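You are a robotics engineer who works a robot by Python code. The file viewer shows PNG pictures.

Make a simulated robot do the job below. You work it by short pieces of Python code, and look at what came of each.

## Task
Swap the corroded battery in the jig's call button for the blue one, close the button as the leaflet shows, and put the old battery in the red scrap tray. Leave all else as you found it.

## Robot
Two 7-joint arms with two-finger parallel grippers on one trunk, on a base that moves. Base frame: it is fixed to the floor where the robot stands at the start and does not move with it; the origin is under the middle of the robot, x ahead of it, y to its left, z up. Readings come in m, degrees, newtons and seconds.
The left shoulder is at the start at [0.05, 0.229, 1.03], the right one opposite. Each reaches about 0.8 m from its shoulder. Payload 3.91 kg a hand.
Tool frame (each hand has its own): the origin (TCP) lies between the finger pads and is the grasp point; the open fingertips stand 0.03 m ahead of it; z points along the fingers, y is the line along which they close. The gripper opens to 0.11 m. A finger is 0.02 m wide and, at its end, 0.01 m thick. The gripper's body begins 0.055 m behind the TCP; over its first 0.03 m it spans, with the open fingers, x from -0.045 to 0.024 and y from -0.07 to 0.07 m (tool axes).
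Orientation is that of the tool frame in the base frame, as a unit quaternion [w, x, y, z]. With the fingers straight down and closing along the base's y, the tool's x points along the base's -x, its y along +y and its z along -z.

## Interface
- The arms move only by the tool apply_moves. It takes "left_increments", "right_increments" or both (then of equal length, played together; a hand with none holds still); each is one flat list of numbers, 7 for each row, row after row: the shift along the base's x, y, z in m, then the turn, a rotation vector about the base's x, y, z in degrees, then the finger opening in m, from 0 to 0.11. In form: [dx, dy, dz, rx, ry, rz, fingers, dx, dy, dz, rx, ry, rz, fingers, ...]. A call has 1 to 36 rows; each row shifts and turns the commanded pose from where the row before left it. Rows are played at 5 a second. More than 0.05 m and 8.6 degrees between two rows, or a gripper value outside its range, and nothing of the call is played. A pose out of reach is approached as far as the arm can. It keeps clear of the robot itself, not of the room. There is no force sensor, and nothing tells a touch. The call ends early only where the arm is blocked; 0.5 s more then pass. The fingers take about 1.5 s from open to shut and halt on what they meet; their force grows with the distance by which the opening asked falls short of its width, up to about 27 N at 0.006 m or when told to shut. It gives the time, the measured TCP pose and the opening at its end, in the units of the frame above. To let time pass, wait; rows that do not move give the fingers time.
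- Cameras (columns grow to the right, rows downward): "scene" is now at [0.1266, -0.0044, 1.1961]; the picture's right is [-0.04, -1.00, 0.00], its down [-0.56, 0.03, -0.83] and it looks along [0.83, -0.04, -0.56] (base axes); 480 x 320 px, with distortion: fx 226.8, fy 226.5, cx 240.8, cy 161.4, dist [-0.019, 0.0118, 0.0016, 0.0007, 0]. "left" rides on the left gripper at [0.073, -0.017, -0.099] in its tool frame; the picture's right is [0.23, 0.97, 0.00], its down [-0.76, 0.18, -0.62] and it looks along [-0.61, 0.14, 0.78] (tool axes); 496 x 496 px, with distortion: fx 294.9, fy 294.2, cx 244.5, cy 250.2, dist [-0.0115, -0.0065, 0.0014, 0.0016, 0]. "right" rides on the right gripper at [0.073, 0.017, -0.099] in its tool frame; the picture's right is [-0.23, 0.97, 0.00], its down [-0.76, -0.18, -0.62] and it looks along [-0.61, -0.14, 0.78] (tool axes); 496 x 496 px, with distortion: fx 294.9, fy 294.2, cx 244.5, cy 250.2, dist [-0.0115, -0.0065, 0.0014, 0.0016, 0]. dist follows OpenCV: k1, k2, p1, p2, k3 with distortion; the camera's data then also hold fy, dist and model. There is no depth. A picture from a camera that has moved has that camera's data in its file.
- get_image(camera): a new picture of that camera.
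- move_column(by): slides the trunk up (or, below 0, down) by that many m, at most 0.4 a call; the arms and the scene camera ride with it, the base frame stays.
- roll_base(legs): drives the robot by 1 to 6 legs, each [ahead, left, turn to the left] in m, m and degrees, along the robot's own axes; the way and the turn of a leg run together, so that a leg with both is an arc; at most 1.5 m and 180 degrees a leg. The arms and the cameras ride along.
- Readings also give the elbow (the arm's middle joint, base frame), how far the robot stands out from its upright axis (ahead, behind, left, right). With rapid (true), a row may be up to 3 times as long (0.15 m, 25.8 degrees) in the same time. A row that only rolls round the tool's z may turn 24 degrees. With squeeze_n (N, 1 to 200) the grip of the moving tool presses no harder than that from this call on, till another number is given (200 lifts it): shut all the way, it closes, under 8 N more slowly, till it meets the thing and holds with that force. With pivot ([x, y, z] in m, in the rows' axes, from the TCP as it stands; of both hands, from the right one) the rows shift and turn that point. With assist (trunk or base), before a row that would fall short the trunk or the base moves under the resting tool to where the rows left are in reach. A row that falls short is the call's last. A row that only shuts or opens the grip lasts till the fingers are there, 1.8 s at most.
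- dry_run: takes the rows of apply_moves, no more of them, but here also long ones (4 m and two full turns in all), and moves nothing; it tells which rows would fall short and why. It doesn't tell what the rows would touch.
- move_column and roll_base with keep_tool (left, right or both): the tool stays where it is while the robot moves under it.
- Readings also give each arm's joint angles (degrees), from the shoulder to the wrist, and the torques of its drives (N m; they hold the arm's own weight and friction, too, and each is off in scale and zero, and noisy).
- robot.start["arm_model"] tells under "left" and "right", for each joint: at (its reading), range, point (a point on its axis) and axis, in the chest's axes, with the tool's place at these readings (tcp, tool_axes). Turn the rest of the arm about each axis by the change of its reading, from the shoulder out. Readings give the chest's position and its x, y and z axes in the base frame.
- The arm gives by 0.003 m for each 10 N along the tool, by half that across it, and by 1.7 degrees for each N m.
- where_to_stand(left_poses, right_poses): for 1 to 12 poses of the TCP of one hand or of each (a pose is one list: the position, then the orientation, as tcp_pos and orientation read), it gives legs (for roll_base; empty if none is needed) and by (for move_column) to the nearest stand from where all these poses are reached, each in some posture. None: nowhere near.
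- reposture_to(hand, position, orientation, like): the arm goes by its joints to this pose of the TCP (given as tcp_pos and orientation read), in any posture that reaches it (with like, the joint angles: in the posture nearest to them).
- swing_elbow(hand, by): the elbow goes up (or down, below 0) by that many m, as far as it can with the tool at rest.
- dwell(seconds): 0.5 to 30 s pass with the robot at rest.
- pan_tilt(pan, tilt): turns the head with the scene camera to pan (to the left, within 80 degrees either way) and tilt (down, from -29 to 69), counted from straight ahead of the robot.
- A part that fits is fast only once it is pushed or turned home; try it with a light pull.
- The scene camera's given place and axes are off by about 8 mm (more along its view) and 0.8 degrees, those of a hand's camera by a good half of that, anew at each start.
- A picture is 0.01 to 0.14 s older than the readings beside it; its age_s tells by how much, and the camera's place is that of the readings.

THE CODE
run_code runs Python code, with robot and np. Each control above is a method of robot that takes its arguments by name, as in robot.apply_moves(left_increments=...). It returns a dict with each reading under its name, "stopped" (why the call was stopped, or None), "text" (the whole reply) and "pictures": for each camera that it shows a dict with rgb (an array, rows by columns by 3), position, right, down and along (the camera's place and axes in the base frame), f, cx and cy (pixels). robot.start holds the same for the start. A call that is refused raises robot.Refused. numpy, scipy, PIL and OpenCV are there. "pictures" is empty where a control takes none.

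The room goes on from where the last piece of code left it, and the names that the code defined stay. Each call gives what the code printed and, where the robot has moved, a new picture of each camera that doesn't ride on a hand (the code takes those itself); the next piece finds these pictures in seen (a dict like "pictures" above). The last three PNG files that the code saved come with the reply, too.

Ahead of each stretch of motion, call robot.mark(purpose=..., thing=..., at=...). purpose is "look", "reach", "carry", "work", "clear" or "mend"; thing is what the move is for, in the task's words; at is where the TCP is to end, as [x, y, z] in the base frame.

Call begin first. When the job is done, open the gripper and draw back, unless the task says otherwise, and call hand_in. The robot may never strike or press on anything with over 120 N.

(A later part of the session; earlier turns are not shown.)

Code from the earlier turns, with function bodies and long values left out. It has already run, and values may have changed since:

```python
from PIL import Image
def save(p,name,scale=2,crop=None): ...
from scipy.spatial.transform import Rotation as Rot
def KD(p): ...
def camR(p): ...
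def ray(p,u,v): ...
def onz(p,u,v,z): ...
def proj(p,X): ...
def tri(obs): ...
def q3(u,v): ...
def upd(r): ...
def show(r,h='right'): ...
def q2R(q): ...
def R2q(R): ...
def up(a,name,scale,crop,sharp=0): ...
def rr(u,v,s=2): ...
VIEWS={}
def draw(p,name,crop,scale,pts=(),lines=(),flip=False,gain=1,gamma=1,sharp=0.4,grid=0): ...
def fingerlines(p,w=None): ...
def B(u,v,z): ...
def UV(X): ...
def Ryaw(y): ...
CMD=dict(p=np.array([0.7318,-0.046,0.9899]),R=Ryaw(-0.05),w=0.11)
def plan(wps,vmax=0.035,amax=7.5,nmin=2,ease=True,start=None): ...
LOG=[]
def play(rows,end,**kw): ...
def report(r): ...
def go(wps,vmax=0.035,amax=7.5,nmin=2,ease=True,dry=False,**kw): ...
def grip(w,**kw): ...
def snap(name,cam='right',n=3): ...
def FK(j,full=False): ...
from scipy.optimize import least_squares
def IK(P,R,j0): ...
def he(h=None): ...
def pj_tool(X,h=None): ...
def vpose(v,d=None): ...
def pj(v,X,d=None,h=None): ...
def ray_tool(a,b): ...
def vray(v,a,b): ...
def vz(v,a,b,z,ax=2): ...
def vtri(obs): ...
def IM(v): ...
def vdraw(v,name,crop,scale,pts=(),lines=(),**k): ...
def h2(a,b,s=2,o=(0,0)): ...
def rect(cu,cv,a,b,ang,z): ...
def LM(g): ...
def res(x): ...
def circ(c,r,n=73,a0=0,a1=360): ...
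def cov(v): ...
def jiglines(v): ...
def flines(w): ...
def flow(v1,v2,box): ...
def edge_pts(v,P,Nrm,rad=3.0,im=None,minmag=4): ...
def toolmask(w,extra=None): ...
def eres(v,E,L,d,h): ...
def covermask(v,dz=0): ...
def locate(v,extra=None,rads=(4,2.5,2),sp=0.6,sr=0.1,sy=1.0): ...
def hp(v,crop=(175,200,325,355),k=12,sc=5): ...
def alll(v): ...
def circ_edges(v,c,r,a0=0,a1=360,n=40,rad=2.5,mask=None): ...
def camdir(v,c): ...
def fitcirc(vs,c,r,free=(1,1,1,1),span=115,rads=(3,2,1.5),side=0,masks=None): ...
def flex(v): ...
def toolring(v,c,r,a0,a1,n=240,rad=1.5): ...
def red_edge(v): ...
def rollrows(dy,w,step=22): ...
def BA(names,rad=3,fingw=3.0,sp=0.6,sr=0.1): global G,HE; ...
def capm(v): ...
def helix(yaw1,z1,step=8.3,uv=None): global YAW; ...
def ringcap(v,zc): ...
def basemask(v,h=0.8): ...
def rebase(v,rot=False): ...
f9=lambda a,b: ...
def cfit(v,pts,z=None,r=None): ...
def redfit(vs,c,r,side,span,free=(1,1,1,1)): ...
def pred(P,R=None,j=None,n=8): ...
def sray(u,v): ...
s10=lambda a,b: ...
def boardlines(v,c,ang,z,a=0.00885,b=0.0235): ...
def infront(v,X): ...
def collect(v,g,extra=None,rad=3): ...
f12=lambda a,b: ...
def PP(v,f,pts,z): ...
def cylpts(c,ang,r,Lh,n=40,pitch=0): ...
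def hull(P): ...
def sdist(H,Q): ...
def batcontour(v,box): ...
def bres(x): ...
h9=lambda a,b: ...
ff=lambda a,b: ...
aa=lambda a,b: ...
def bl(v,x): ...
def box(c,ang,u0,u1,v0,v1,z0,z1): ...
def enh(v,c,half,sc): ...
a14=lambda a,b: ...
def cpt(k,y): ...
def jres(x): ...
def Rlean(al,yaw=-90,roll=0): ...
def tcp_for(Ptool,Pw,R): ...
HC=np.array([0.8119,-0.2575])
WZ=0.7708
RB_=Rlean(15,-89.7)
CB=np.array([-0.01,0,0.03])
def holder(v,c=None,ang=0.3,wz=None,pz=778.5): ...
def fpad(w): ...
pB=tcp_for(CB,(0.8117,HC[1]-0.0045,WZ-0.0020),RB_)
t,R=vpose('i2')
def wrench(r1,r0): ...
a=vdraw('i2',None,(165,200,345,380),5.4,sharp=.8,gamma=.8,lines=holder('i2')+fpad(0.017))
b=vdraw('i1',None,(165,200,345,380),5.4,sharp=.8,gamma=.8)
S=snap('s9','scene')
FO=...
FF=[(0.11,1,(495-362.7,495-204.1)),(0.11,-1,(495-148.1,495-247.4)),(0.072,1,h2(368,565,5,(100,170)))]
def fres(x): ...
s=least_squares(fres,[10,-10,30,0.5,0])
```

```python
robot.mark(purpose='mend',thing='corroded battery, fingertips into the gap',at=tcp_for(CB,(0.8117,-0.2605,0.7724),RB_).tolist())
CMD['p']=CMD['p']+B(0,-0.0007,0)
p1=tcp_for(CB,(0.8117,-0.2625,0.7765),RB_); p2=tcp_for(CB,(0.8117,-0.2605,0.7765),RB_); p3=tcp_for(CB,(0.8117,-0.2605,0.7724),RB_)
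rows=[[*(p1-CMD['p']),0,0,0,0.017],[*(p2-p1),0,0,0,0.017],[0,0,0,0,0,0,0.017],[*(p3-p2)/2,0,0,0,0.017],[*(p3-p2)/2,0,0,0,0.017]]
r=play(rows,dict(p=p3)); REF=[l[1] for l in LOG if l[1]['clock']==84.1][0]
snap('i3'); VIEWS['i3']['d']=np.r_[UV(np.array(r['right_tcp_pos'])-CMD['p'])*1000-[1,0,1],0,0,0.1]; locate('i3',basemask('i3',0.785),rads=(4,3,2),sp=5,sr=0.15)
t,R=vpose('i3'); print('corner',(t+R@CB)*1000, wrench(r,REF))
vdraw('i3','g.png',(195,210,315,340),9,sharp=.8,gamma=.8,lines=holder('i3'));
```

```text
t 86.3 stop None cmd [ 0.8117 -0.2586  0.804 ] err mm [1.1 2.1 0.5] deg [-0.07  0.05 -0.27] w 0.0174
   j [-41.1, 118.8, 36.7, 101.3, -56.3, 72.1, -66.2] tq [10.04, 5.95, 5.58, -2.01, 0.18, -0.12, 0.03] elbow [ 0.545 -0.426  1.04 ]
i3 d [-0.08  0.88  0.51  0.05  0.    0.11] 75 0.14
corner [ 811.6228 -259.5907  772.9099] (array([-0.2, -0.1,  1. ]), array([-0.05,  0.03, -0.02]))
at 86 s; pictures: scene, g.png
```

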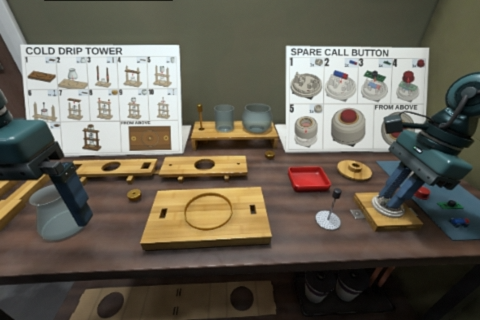

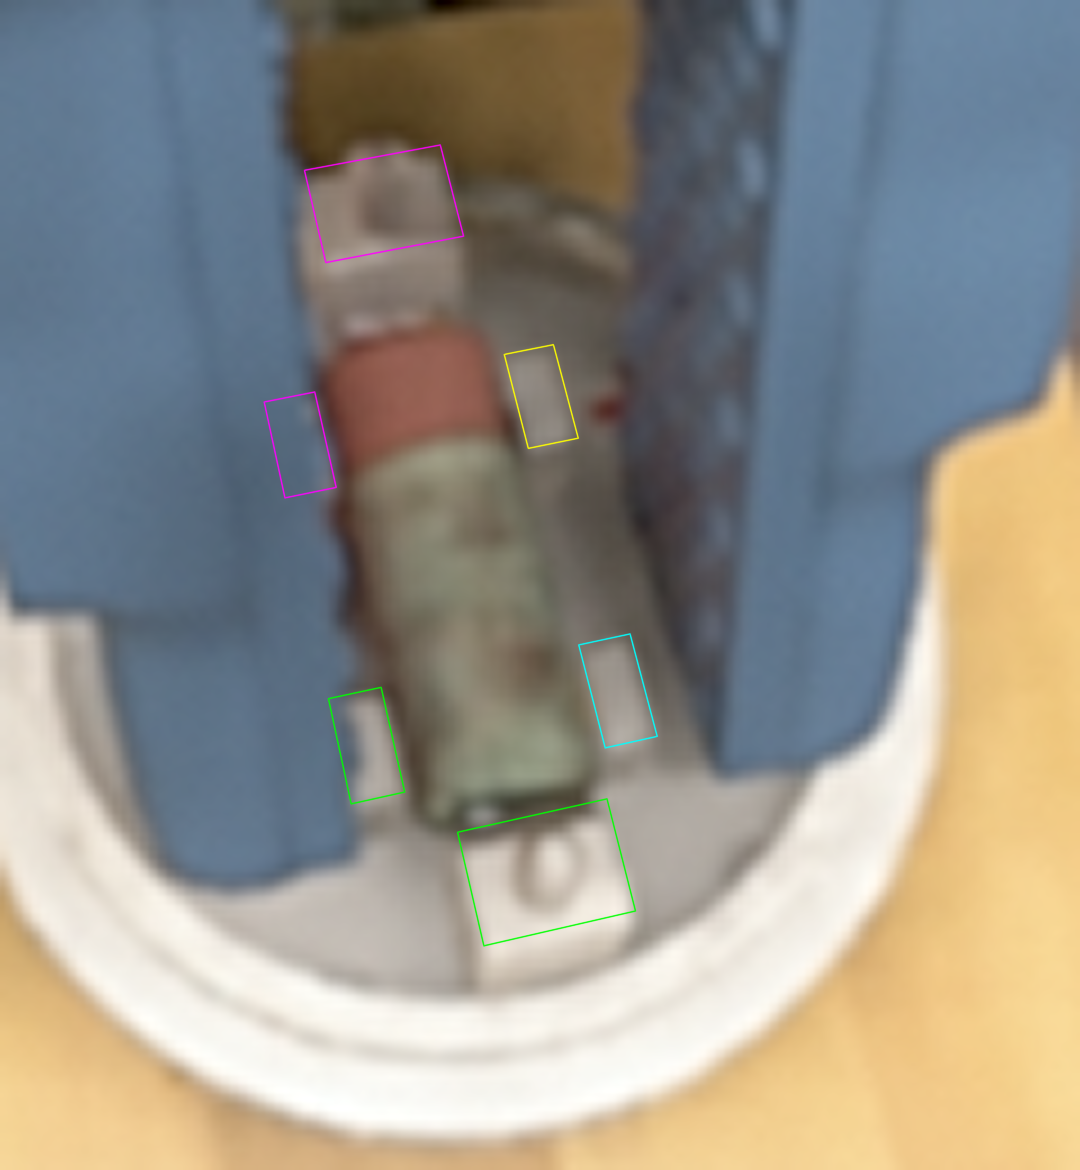

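```python
robot.mark(purpose='reach',thing='corroded battery',at=CMD['p'].tolist())
r=grip(0.0,squeeze_n=16); print(wrench(r,REF)); snap('i4'); VIEWS['i4']['d']=VIEWS['i3']['d'].copy(); locate('i4',basemask('i4',0.785),rads=(3,2),sp=5,sr=0.15)
vdraw('i4','g.png',(195,210,315,340),9,sharp=.8,gamma=.8,lines=holder('i4'));
```

```text
t 87.1 stop None cmd [ 0.8117 -0.2586  0.804 ] err mm [1.6 0.3 0.6] deg [ 0.01 -0.05 -0.19] w 0.0091
   j [-41.1, 118.8, 36.7, 101.3, -56.4, 72.0, -66.3] tq [9.88, 5.79, 5.67, -2.14, 0.31, 0.01, 0.02] elbow [ 0.545 -0.426  1.04 ]
(array([0.4, 0.2, 0.4]), array([-0.14, -0.02, -0.04]))
i4 d [0.63 0.81 0.38 0.04 0.   0.14] 76 0.11
at 87 s; pictures: scene, g.png
```

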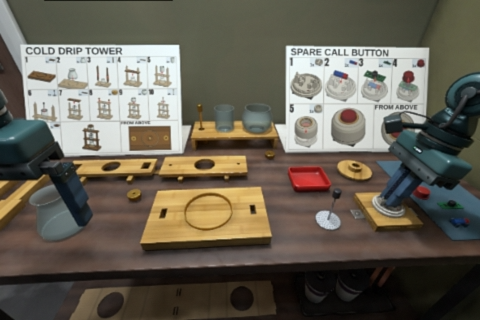

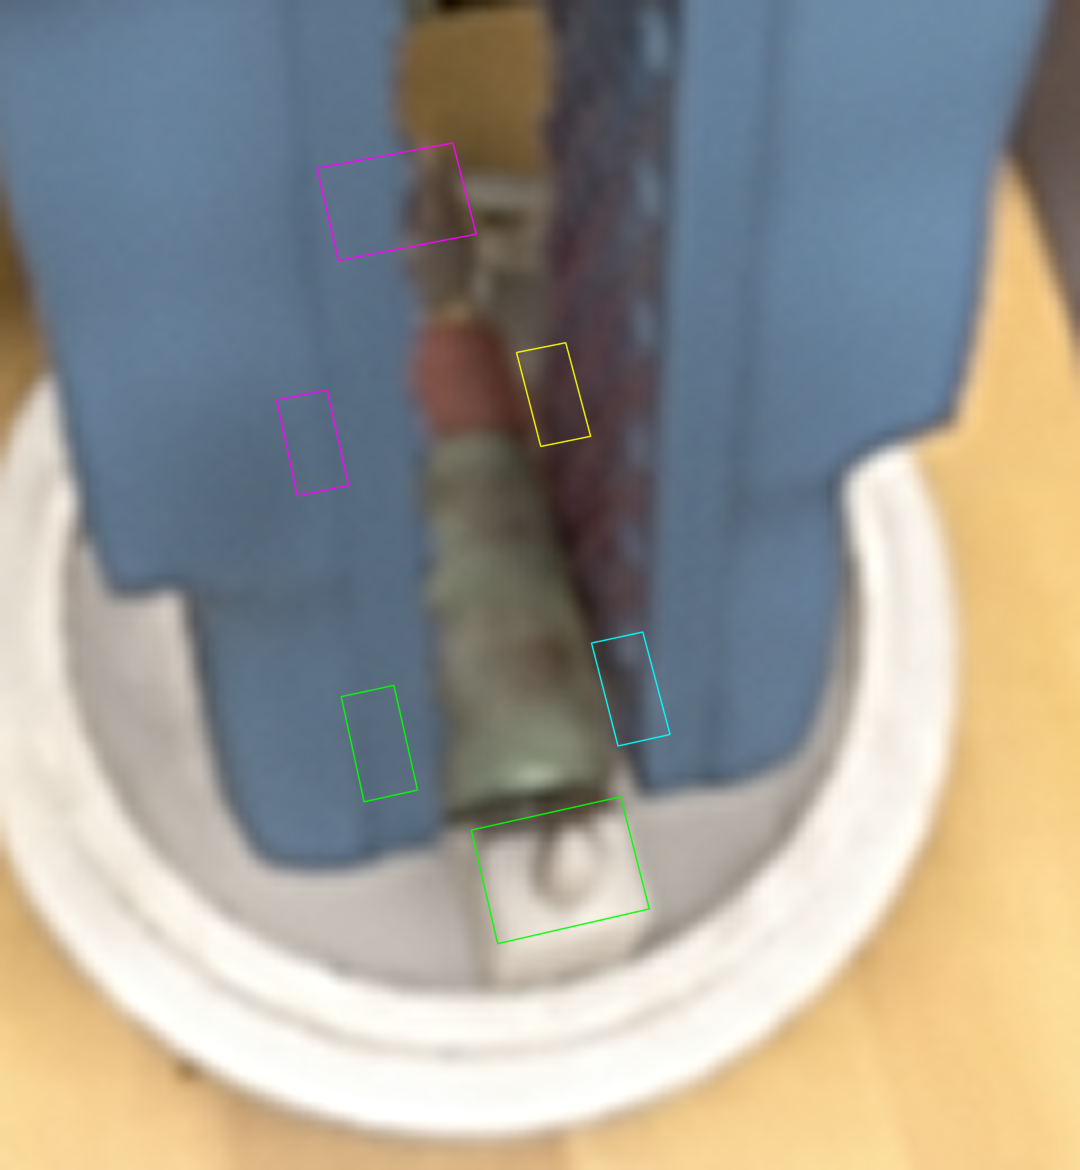

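```python
robot.mark(purpose='carry',thing='corroded battery, to the red scrap tray',at=B(0.911,-0.128,0.783).tolist())
r=go([(CMD['p']+[0,0,0.012],None,None)],vmax=0.004); print(wrench(r,REF)); snap('i5'); locate('i5',basemask('i5',0.795),rads=(4,3,2),sp=2,sr=0.15)
a=vdraw('i4',None,(195,210,315,340),8,sharp=.8,gamma=.8); b=vdraw('i5',None,(195,210,315,340),8,sharp=.8,gamma=.8,lines=holder('i5'))
Image.fromarray(np.hstack([a,b])).save('f.png')
S=snap('s10','scene'); draw(S,'s.png',(365,170,425,230),16,gamma=.7);
```

```text
t 88.3 stop None cmd [ 0.8117 -0.2586  0.816 ] err mm [0.6 0.5 0.1] deg [ 0.01 -0.05 -0.19] w 0.0091
   j [-39.9, 118.9, 37.1, 100.7, -55.5, 73.6, -66.4] tq [10.86, 6.25, 5.93, -2.57, 0.31, -0.03, 0.02] elbow [ 0.541 -0.426  1.045]
(array([-0. ,  0.6, -1.4]), array([-0.14, -0.05, -0.05]))
i5 d [ 0.43  0.14 -0.43  0.04  0.    0.16] 75 0.14
at 89 s; pictures: scene, f.png, s.png
```

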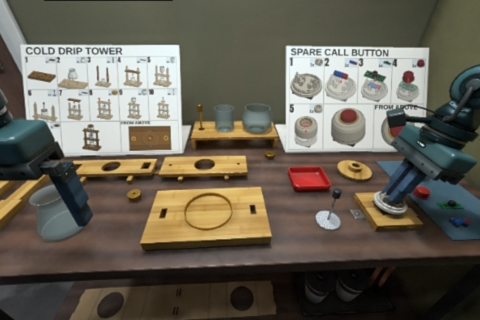

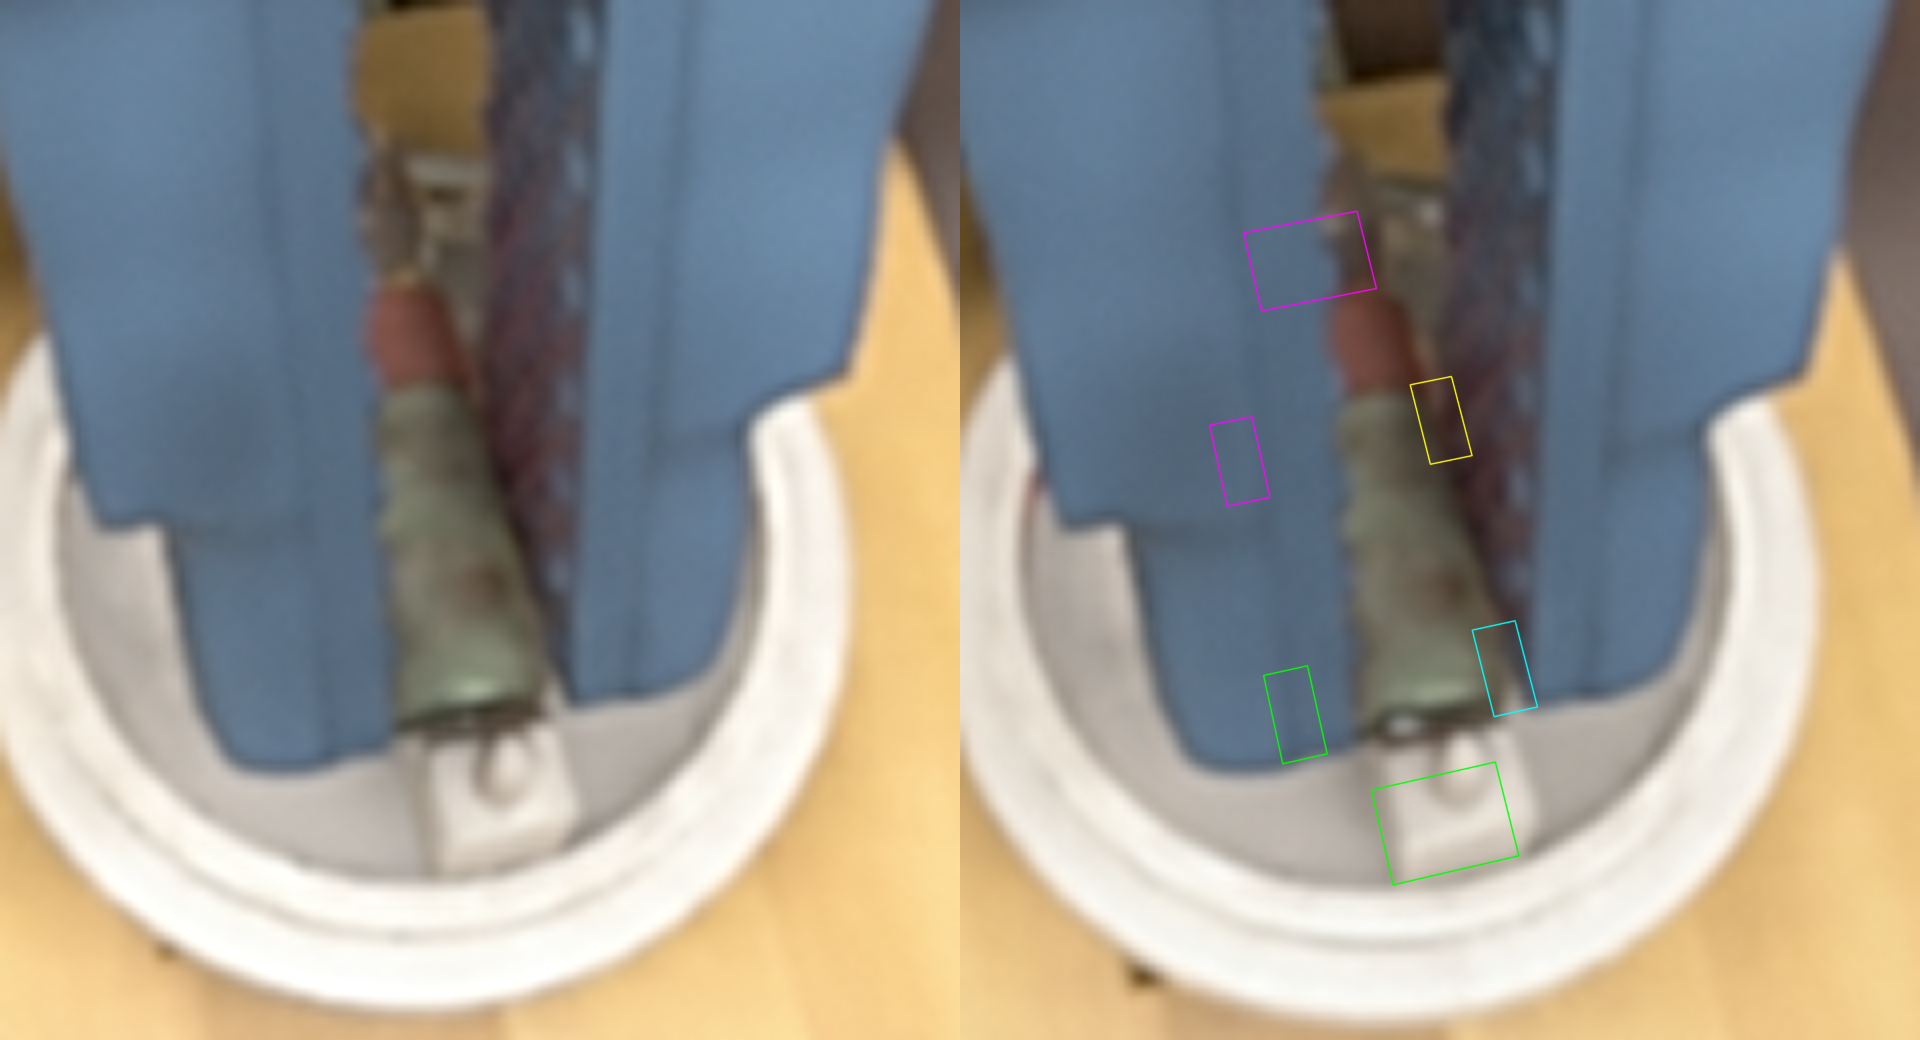

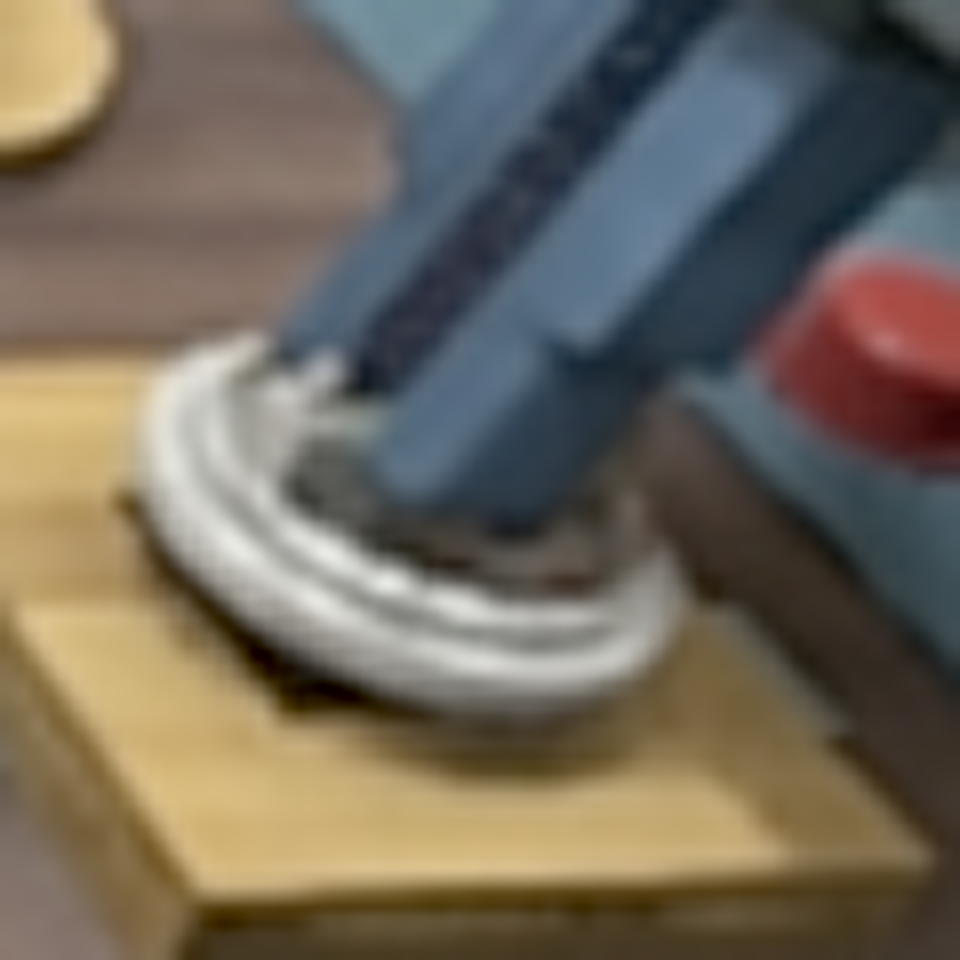

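```python
f8=lambda a,b:h2(a,b,8,(195,210))
for v,z in(('i0',0.7625),('i1',0.7625),('i3',0.7625),('i4',0.7625),('i5',0.7737)):
    m={v:toolmask(VIEWS[v]['w'])}
    x,e=fitcirc([v],[0.812,-0.2572,z],0.0297,(1,1,0,1),span=110,rads=(4,2,1.5),masks=m); t,R=vpose(v); print(v,(x*1000).round(2),round(e,2))
# pocket corners seen earlier and now
for q in[(1078-810,532),(1316-810,473)]: print('pocket',vz('a5',*h2(*q,3,(130,170)),0.7561))
print('pocket',vz('i5',*f8(1128-960,985),0.7561))
a=vdraw('i4',None,(235,280,280,325),20,sharp=1.,gamma=.9); b=vdraw('i5',None,(235,280,280,325),20,sharp=1.,gamma=.9)
Image.fromarray(np.hstack([a,b])).save('f.png')
```

```text
i0 [ 812.11 -256.99  762.5    29.68] 0.05
i1 [ 812.09 -256.79  762.5    29.72] 0.04
i3 [ 812.18 -256.71  762.5    29.65] 0.05
i4 [ 812.05 -256.77  762.5    29.64] 0.05
i5 [ 811.68 -256.69  773.7    29.71] 0.06
pocket [ 0.8331 -0.236   0.7561]
pocket [ 0.7922 -0.2362  0.7561]
pocket [ 0.8334 -0.2356  0.7561]
at 89 s; pictures: f.png
```

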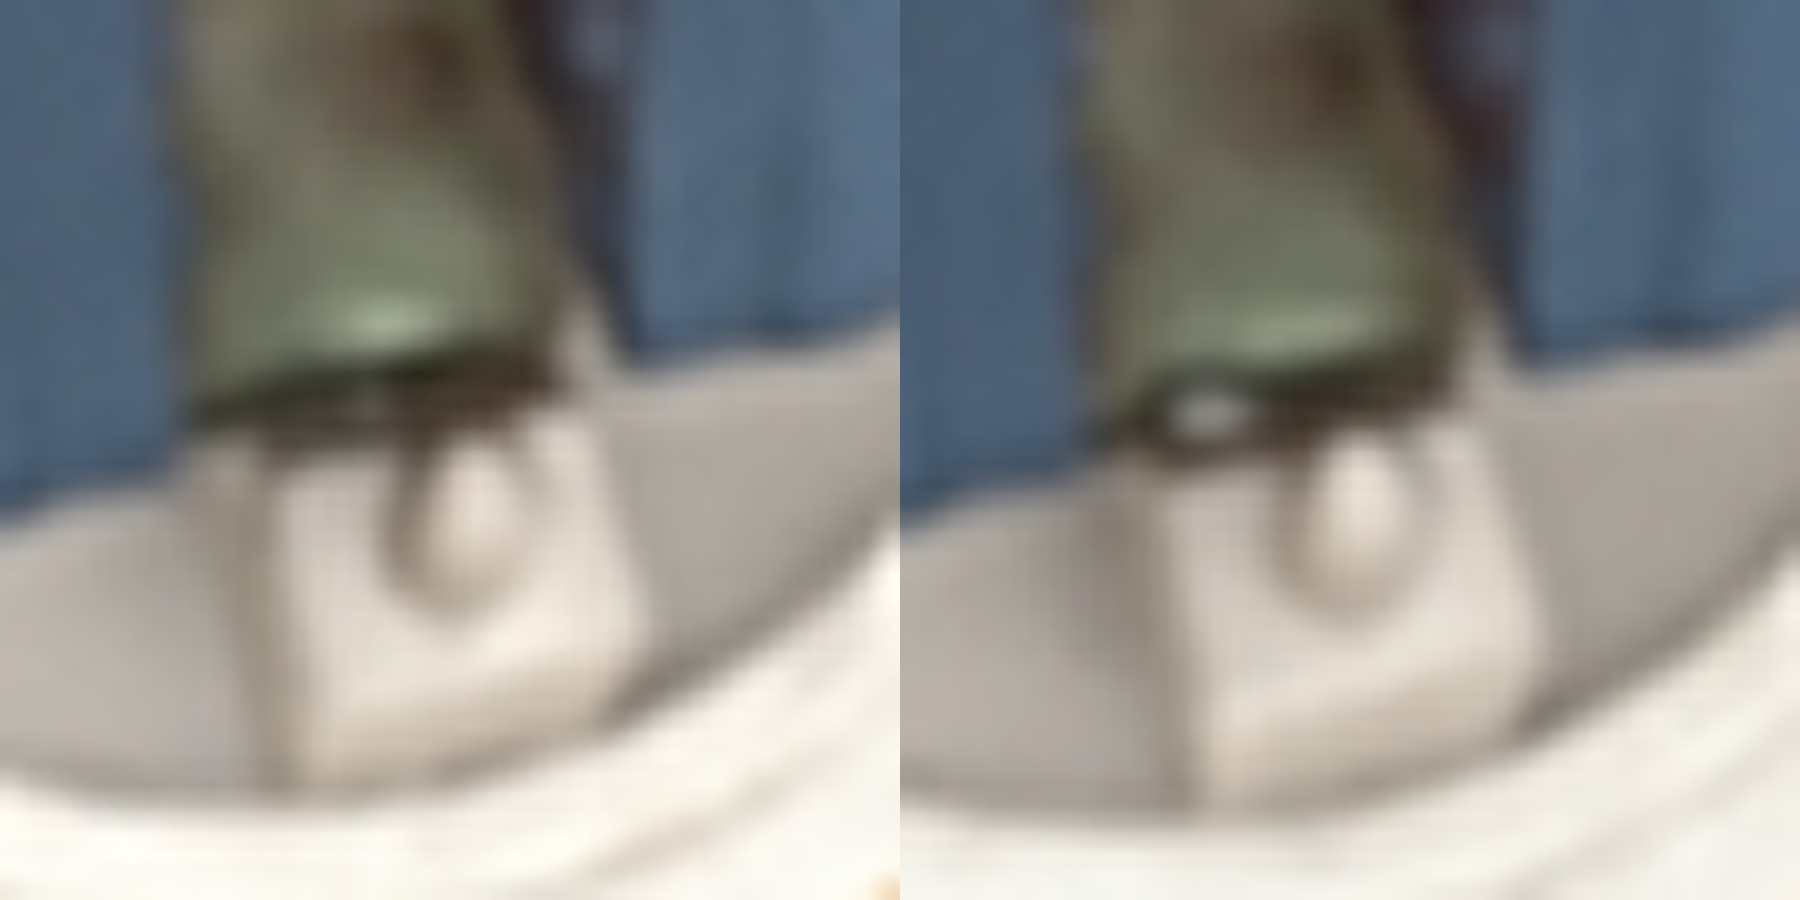

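```python
def loc2(v,r,mask=None,sp=3):
    VIEWS[v]['d']=np.r_[(UV(np.array(r['right_tcp_pos'])-CMD['p'])*1000-[1,0.3,0.8])*[.3,.3,.8],0,0,0.1]
    locate(v,basemask(v,0.785) if mask is None else mask,rads=(5,3,2),sp=sp,sr=0.12)
def basec(v,z=0.7625):
    x,e=fitcirc([v],[0.8124,-0.2565,z],0.0297,(1,1,0,1),span=110,rads=(4,2,1.5),masks={v:toolmask(VIEWS[v]['w'])}); print('   base',(x*1000).round(2),round(e,2)); return x
robot.mark(purpose='mend',thing='button base, back into the jig pocket',at=B(0.8125,-0.2586,0.804).tolist())
r=go([(B(0.8125,-0.2585,0.8135),None,None),(B(0.8125,-0.2585,0.804),None,None)],vmax=0.004); print(wrench(r,REF))
snap('i6'); loc2('i6',r); basec('i6')
a=vdraw('i4',None,(195,210,315,340),8,sharp=.8,gamma=.8); b=vdraw('i6',None,(195,210,315,340),8,sharp=.8,gamma=.8)
Image.fromarray(np.hstack([a,b])).save('f.png')
```

```text
t 90.5 stop None cmd [ 0.8125 -0.2585  0.804 ] err mm [2.9 1.  1.9] deg [ 0.01 -0.05 -0.19] w 0.0091
   j [-40.9, 118.8, 36.5, 101.1, -56.1, 72.1, -66.6] tq [9.34, 5.94, 5.22, -1.92, 0.17, -0.01, 0.03] elbow [ 0.544 -0.425  1.044]
(array([ 0. , -0.1,  2.1]), array([-0.06, -0.01, -0.03]))
i6 d [ 0.05 -0.01  1.5   0.03 -0.    0.2 ] 76 0.13
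   base [ 812.03 -257.16  762.5    29.94] 0.05
at 91 s; pictures: scene, f.png
```

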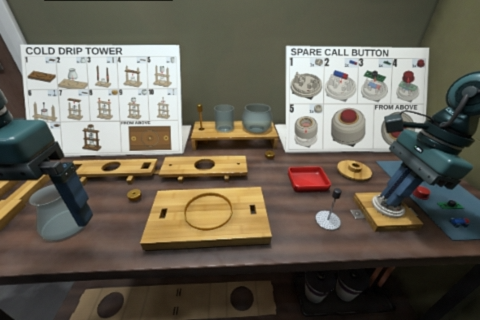

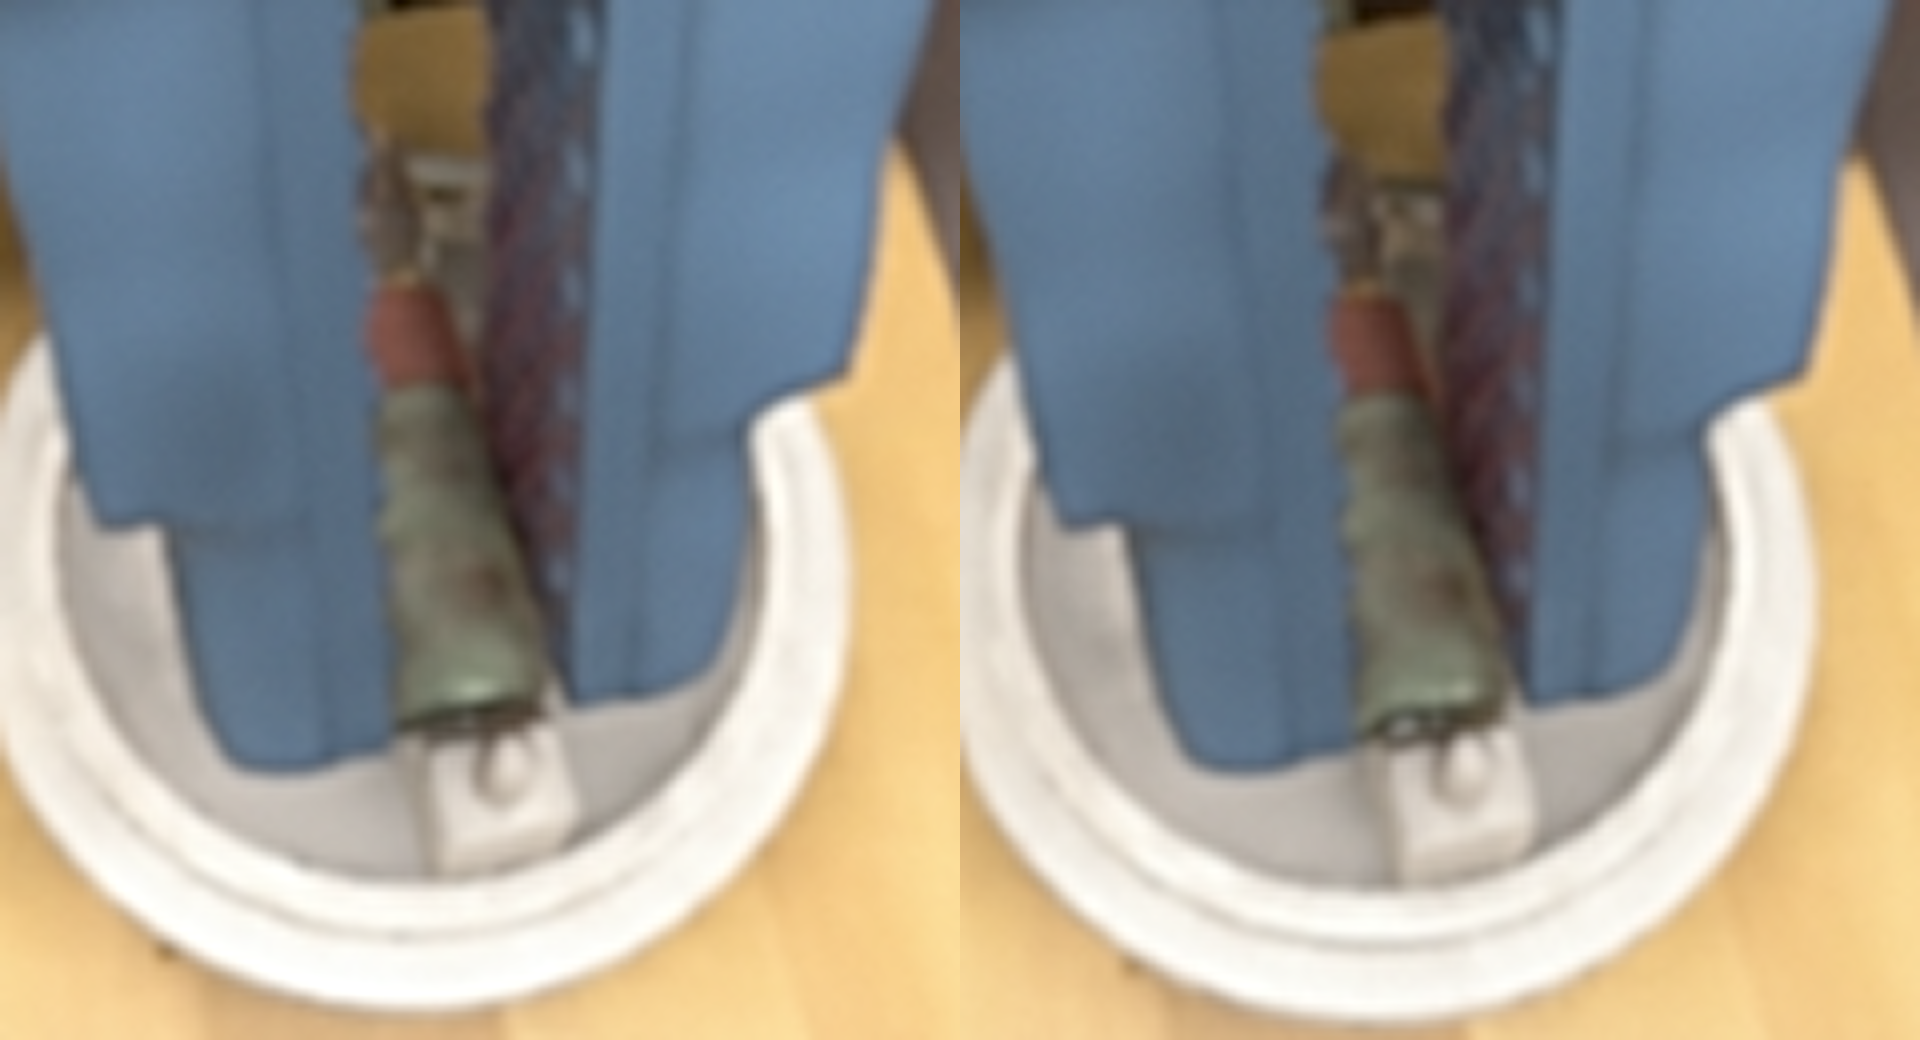

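```python
r=grip(0.015); print(wrench(r,REF)); snap('i7'); loc2('i7',r); basec('i7')
t,R=vpose('i7'); print('corner',(t+R@CB)*1000)
vdraw('i7','g.png',(215,215,290,325),14,sharp=1.0,gamma=.8,lines=holder('i7'));
```

```text
t 91.1 stop None cmd [ 0.8125 -0.2585  0.804 ] err mm [0.6 0.8 1.1] deg [ 0.01 -0.05 -0.19] w 0.0147
   j [-41.0, 118.8, 36.5, 101.1, -56.2, 71.9, -66.5] tq [10.17, 5.22, 5.77, -2.21, 0.24, -0.06, -0.01] elbow [ 0.54  -0.427  1.043]
(array([0.4, 0.7, 0.2]), array([-0.2 ,  0.06, -0.05]))
i7 d [ 0.04 -0.01  0.28  0.03  0.    0.18] 75 0.16
   base [ 812.2  -256.36  762.5    29.7 ] 0.04
corner [ 812.5541 -260.3835  772.7083]
at 93 s; pictures: scene, g.png
```

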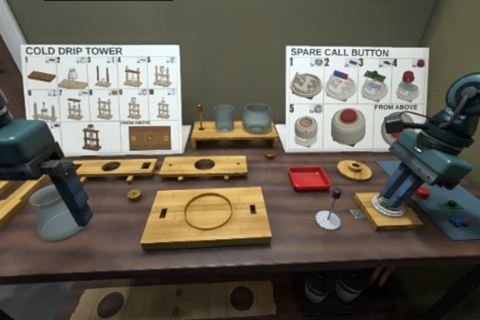

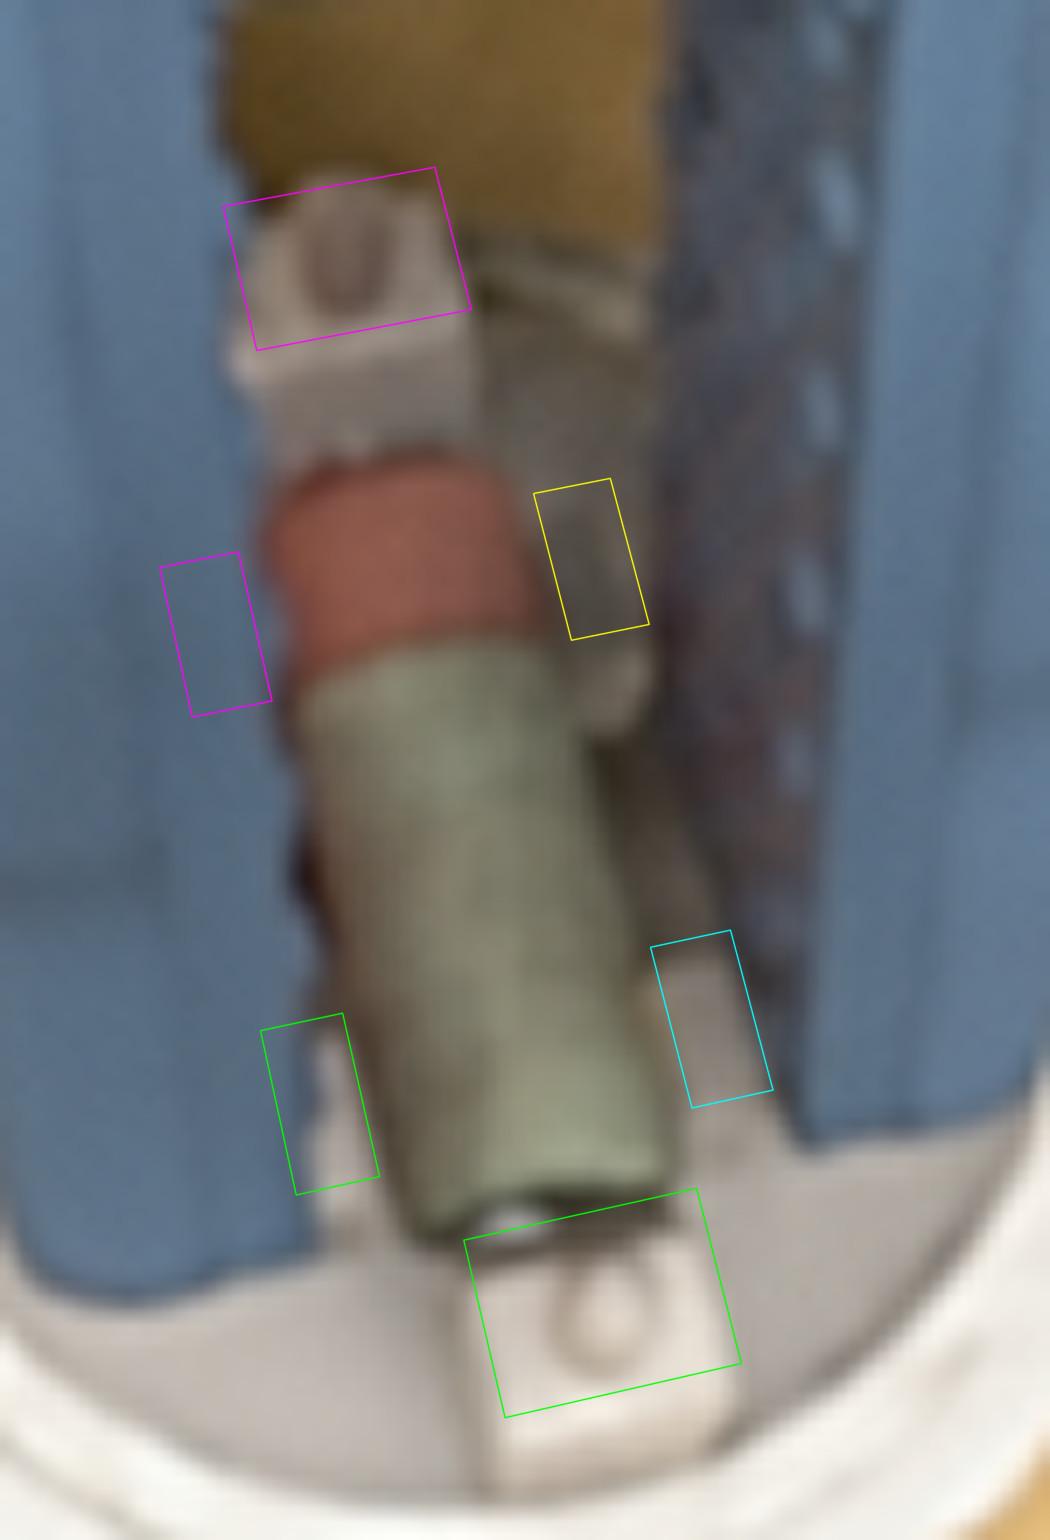

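```python
HC=np.array([0.8120,-0.2569])
RB2=Rlean(25,-89.7)
robot.mark(purpose='mend',thing='corroded battery, new grip clear of the post',at=tcp_for(CB,(0.8122,HC[1]-0.004,0.7695),RB2).tolist())
p1=tcp_for(CB,(0.8122,HC[1]-0.0035,0.7735),Rlean(20,-89.7)); p2=tcp_for(CB,(0.8122,HC[1]-0.0036,0.7730),RB2)
r=go([(p1,Rlean(20,-89.7),None),(p2,RB2,None)],vmax=0.004,amax=3); REF2=r
snap('j0'); loc2('j0',r); basec('j0'); t,R=vpose('j0'); print('corner',(t+R@CB)*1000)
```

```text
t 94.8 stop None cmd [ 0.8122 -0.2641  0.8044] err mm [1.3 3.1 1.4] deg [ 0.27 -0.02 -0.03] w 0.0147
   j [-43.4, 114.1, 38.2, 97.9, -49.3, 71.9, -74.0] tq [9.94, 5.82, 6.18, -2.01, 0.45, -0.16, -0.02] elbow [ 0.533 -0.439  1.02 ]
j0 d [ 0.22  0.7  -0.5   0.   -0.01  0.16] 73 0.16
   base [ 812.18 -256.26  762.5    29.79] 0.04
corner [ 812.4201 -259.7972  772.4966]
at 97 s; pictures: scene
```

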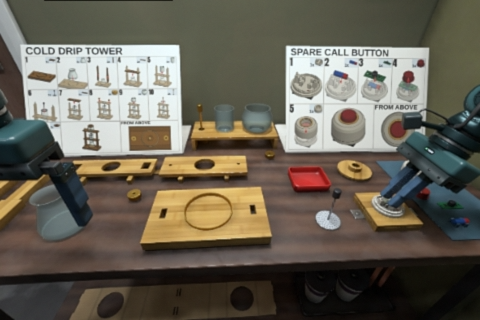

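```python
p3=CMD['p']+B(-0.0001,-0.0008,-0.003)
r=go([(p3,None,None)],vmax=0.002); print(wrench(r,REF2))
snap('j1'); loc2('j1',r); basec('j1'); t,R=vpose('j1'); print('corner',(t+R@CB)*1000)
a=vdraw('j0',None,(205,215,300,335),10,sharp=.8,gamma=.8); b=vdraw('j1',None,(205,215,300,335),10,sharp=.8,gamma=.8,lines=holder('j1'))
Image.fromarray(np.hstack([a,b])).save('f.png')
```

```text
t 100.6 stop None cmd [ 0.8121 -0.2649  0.8014] err mm [2.5 1.2 0.7] deg [ 0.34 -0.1  -0.04] w 0.0147
   j [-43.5, 113.9, 38.1, 97.7, -49.3, 71.8, -74.3] tq [8.29, 4.91, 4.54, -2.51, -0.2, -0.04, -0.05] elbow [ 0.533 -0.439  1.02 ]
(array([-0.4,  2.5,  4.2]), array([-0.08,  0.01, -0.02]))
j1 d [ 0.43  0.41  0.86  0.02 -0.01  0.2 ] 75 0.2
   base [ 812.19 -256.56  762.5    29.81] 0.04
corner [ 812.5212 -260.876   770.859 ]
at 102 s; pictures: scene, f.png
```

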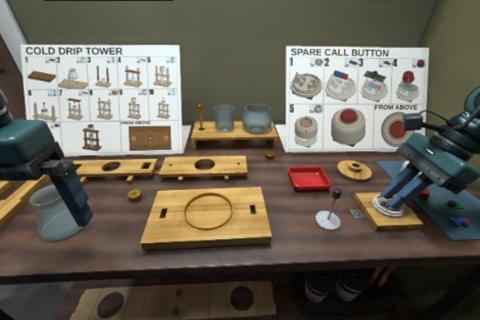

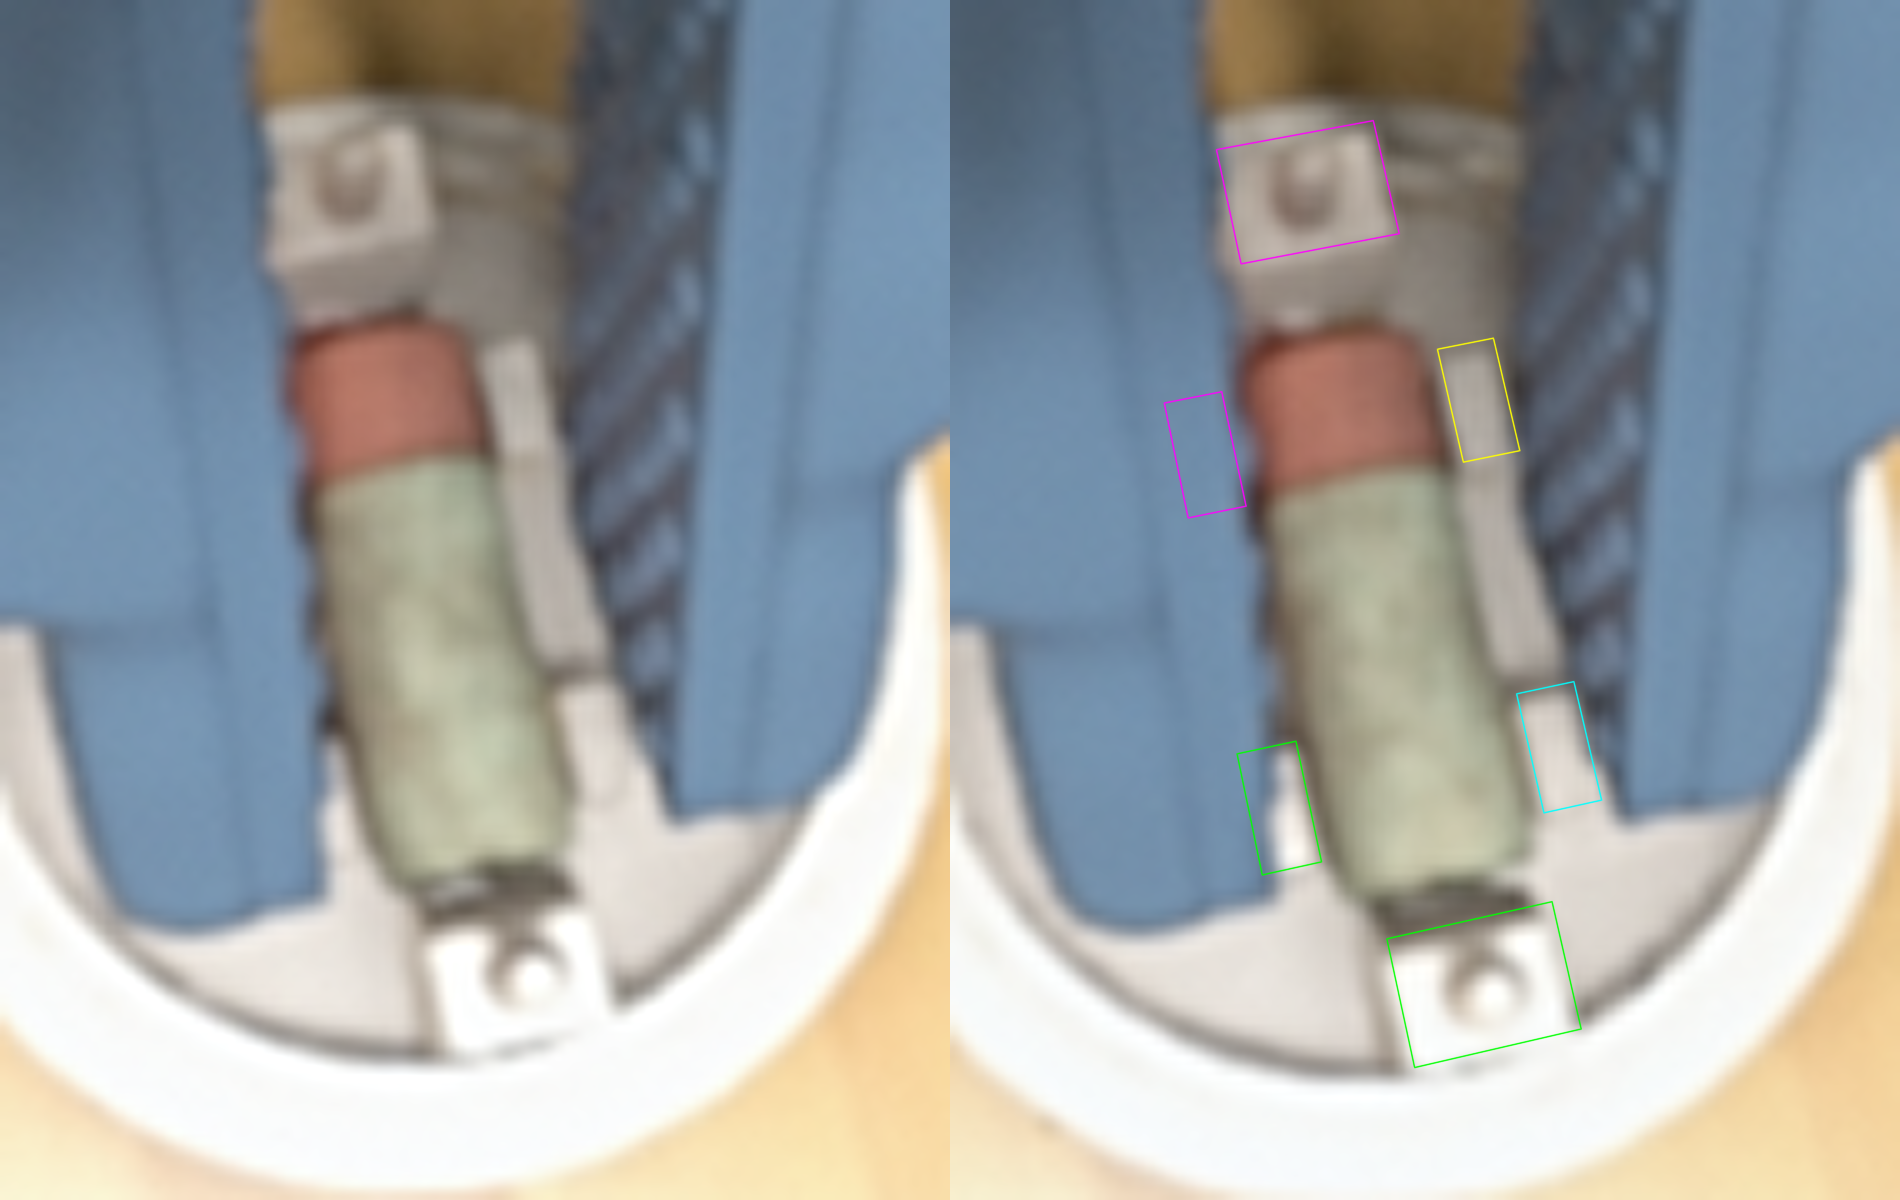

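```python
p3=CMD['p']+B(0,0.0003,0.0016)
r=play([[*(p3-CMD['p']),0,0,0,0.015],[0,0,0,0,0,0,0]],dict(p=p3,w=0.0),squeeze_n=16); print(wrench(r,REF2))
snap('j2',n=2); loc2('j2',r); basec('j2'); t,R=vpose('j2'); print('corner',(t+R@CB)*1000)
robot.mark(purpose='carry',thing='corroded battery, to the red scrap tray',at=B(0.911,-0.128,0.783).tolist())
r=go([(CMD['p']+[0,0,0.0045],None,None)],vmax=0.003); print(wrench(r,REF2))
snap('j3',n=2); loc2('j3',r); basec('j3'); t,R=vpose('j3'); print('corner',(t+R@CB)*1000)
a=vdraw('j2',None,(185,205,320,345),7,sharp=.8,gamma=.8); b=vdraw('j3',None,(185,205,320,345),7,sharp=.8,gamma=.8,lines=holder('j3'))
Image.fromarray(np.hstack([a,b])).save('f.png')
S=snap('s10','scene'); draw(S,'s.png',(365,170,425,230),12,gamma=.7);
```

```text
t 106.3 stop None cmd [ 0.8121 -0.2646  0.803 ] err mm [ 2.7  0.6 -0.4] deg [ 0.08 -0.18  0.01] w 0.0092
   j [-43.3, 114.0, 38.0, 97.8, -49.5, 71.9, -74.1] tq [10.1, 6.55, 5.73, -1.63, 0.29, -0.14, 0.05] elbow [ 0.533 -0.439  1.02 ]
(array([-0.1, -0.8,  0.9]), array([ 0.23, -0.02,  0.06]))
j2 d [ 0.59 -0.3  -0.1  -0.02 -0.01  0.17] 76 0.15
   base [ 812.12 -256.97  762.5    29.92] 0.05
corner [ 812.6839 -261.3086  771.4942]
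t 107.3 stop None cmd [ 0.8121 -0.2646  0.8075] err mm [-0.   1.9  0.9] deg [ 0.01 -0.09  0.03] w 0.0091
   j [-42.7, 114.1, 38.1, 97.7, -49.3, 72.5, -73.9] tq [10.74, 6.52, 6.09, -2.09, 0.43, -0.05, 0.03] elbow [ 0.531 -0.436  1.022]
(array([ 0.3,  0.2, -1.1]), array([ 0.12, -0.06,  0.03]))
j3 d [ 0.29 -0.35 -0.1  -0.01 -0.01  0.18] 75 0.14
   base [ 811.49 -257.54  762.5    30.69] 0.05
corner [ 812.3814 -261.3544  775.9966]
at 107 s; pictures: scene, f.png, s.png
```

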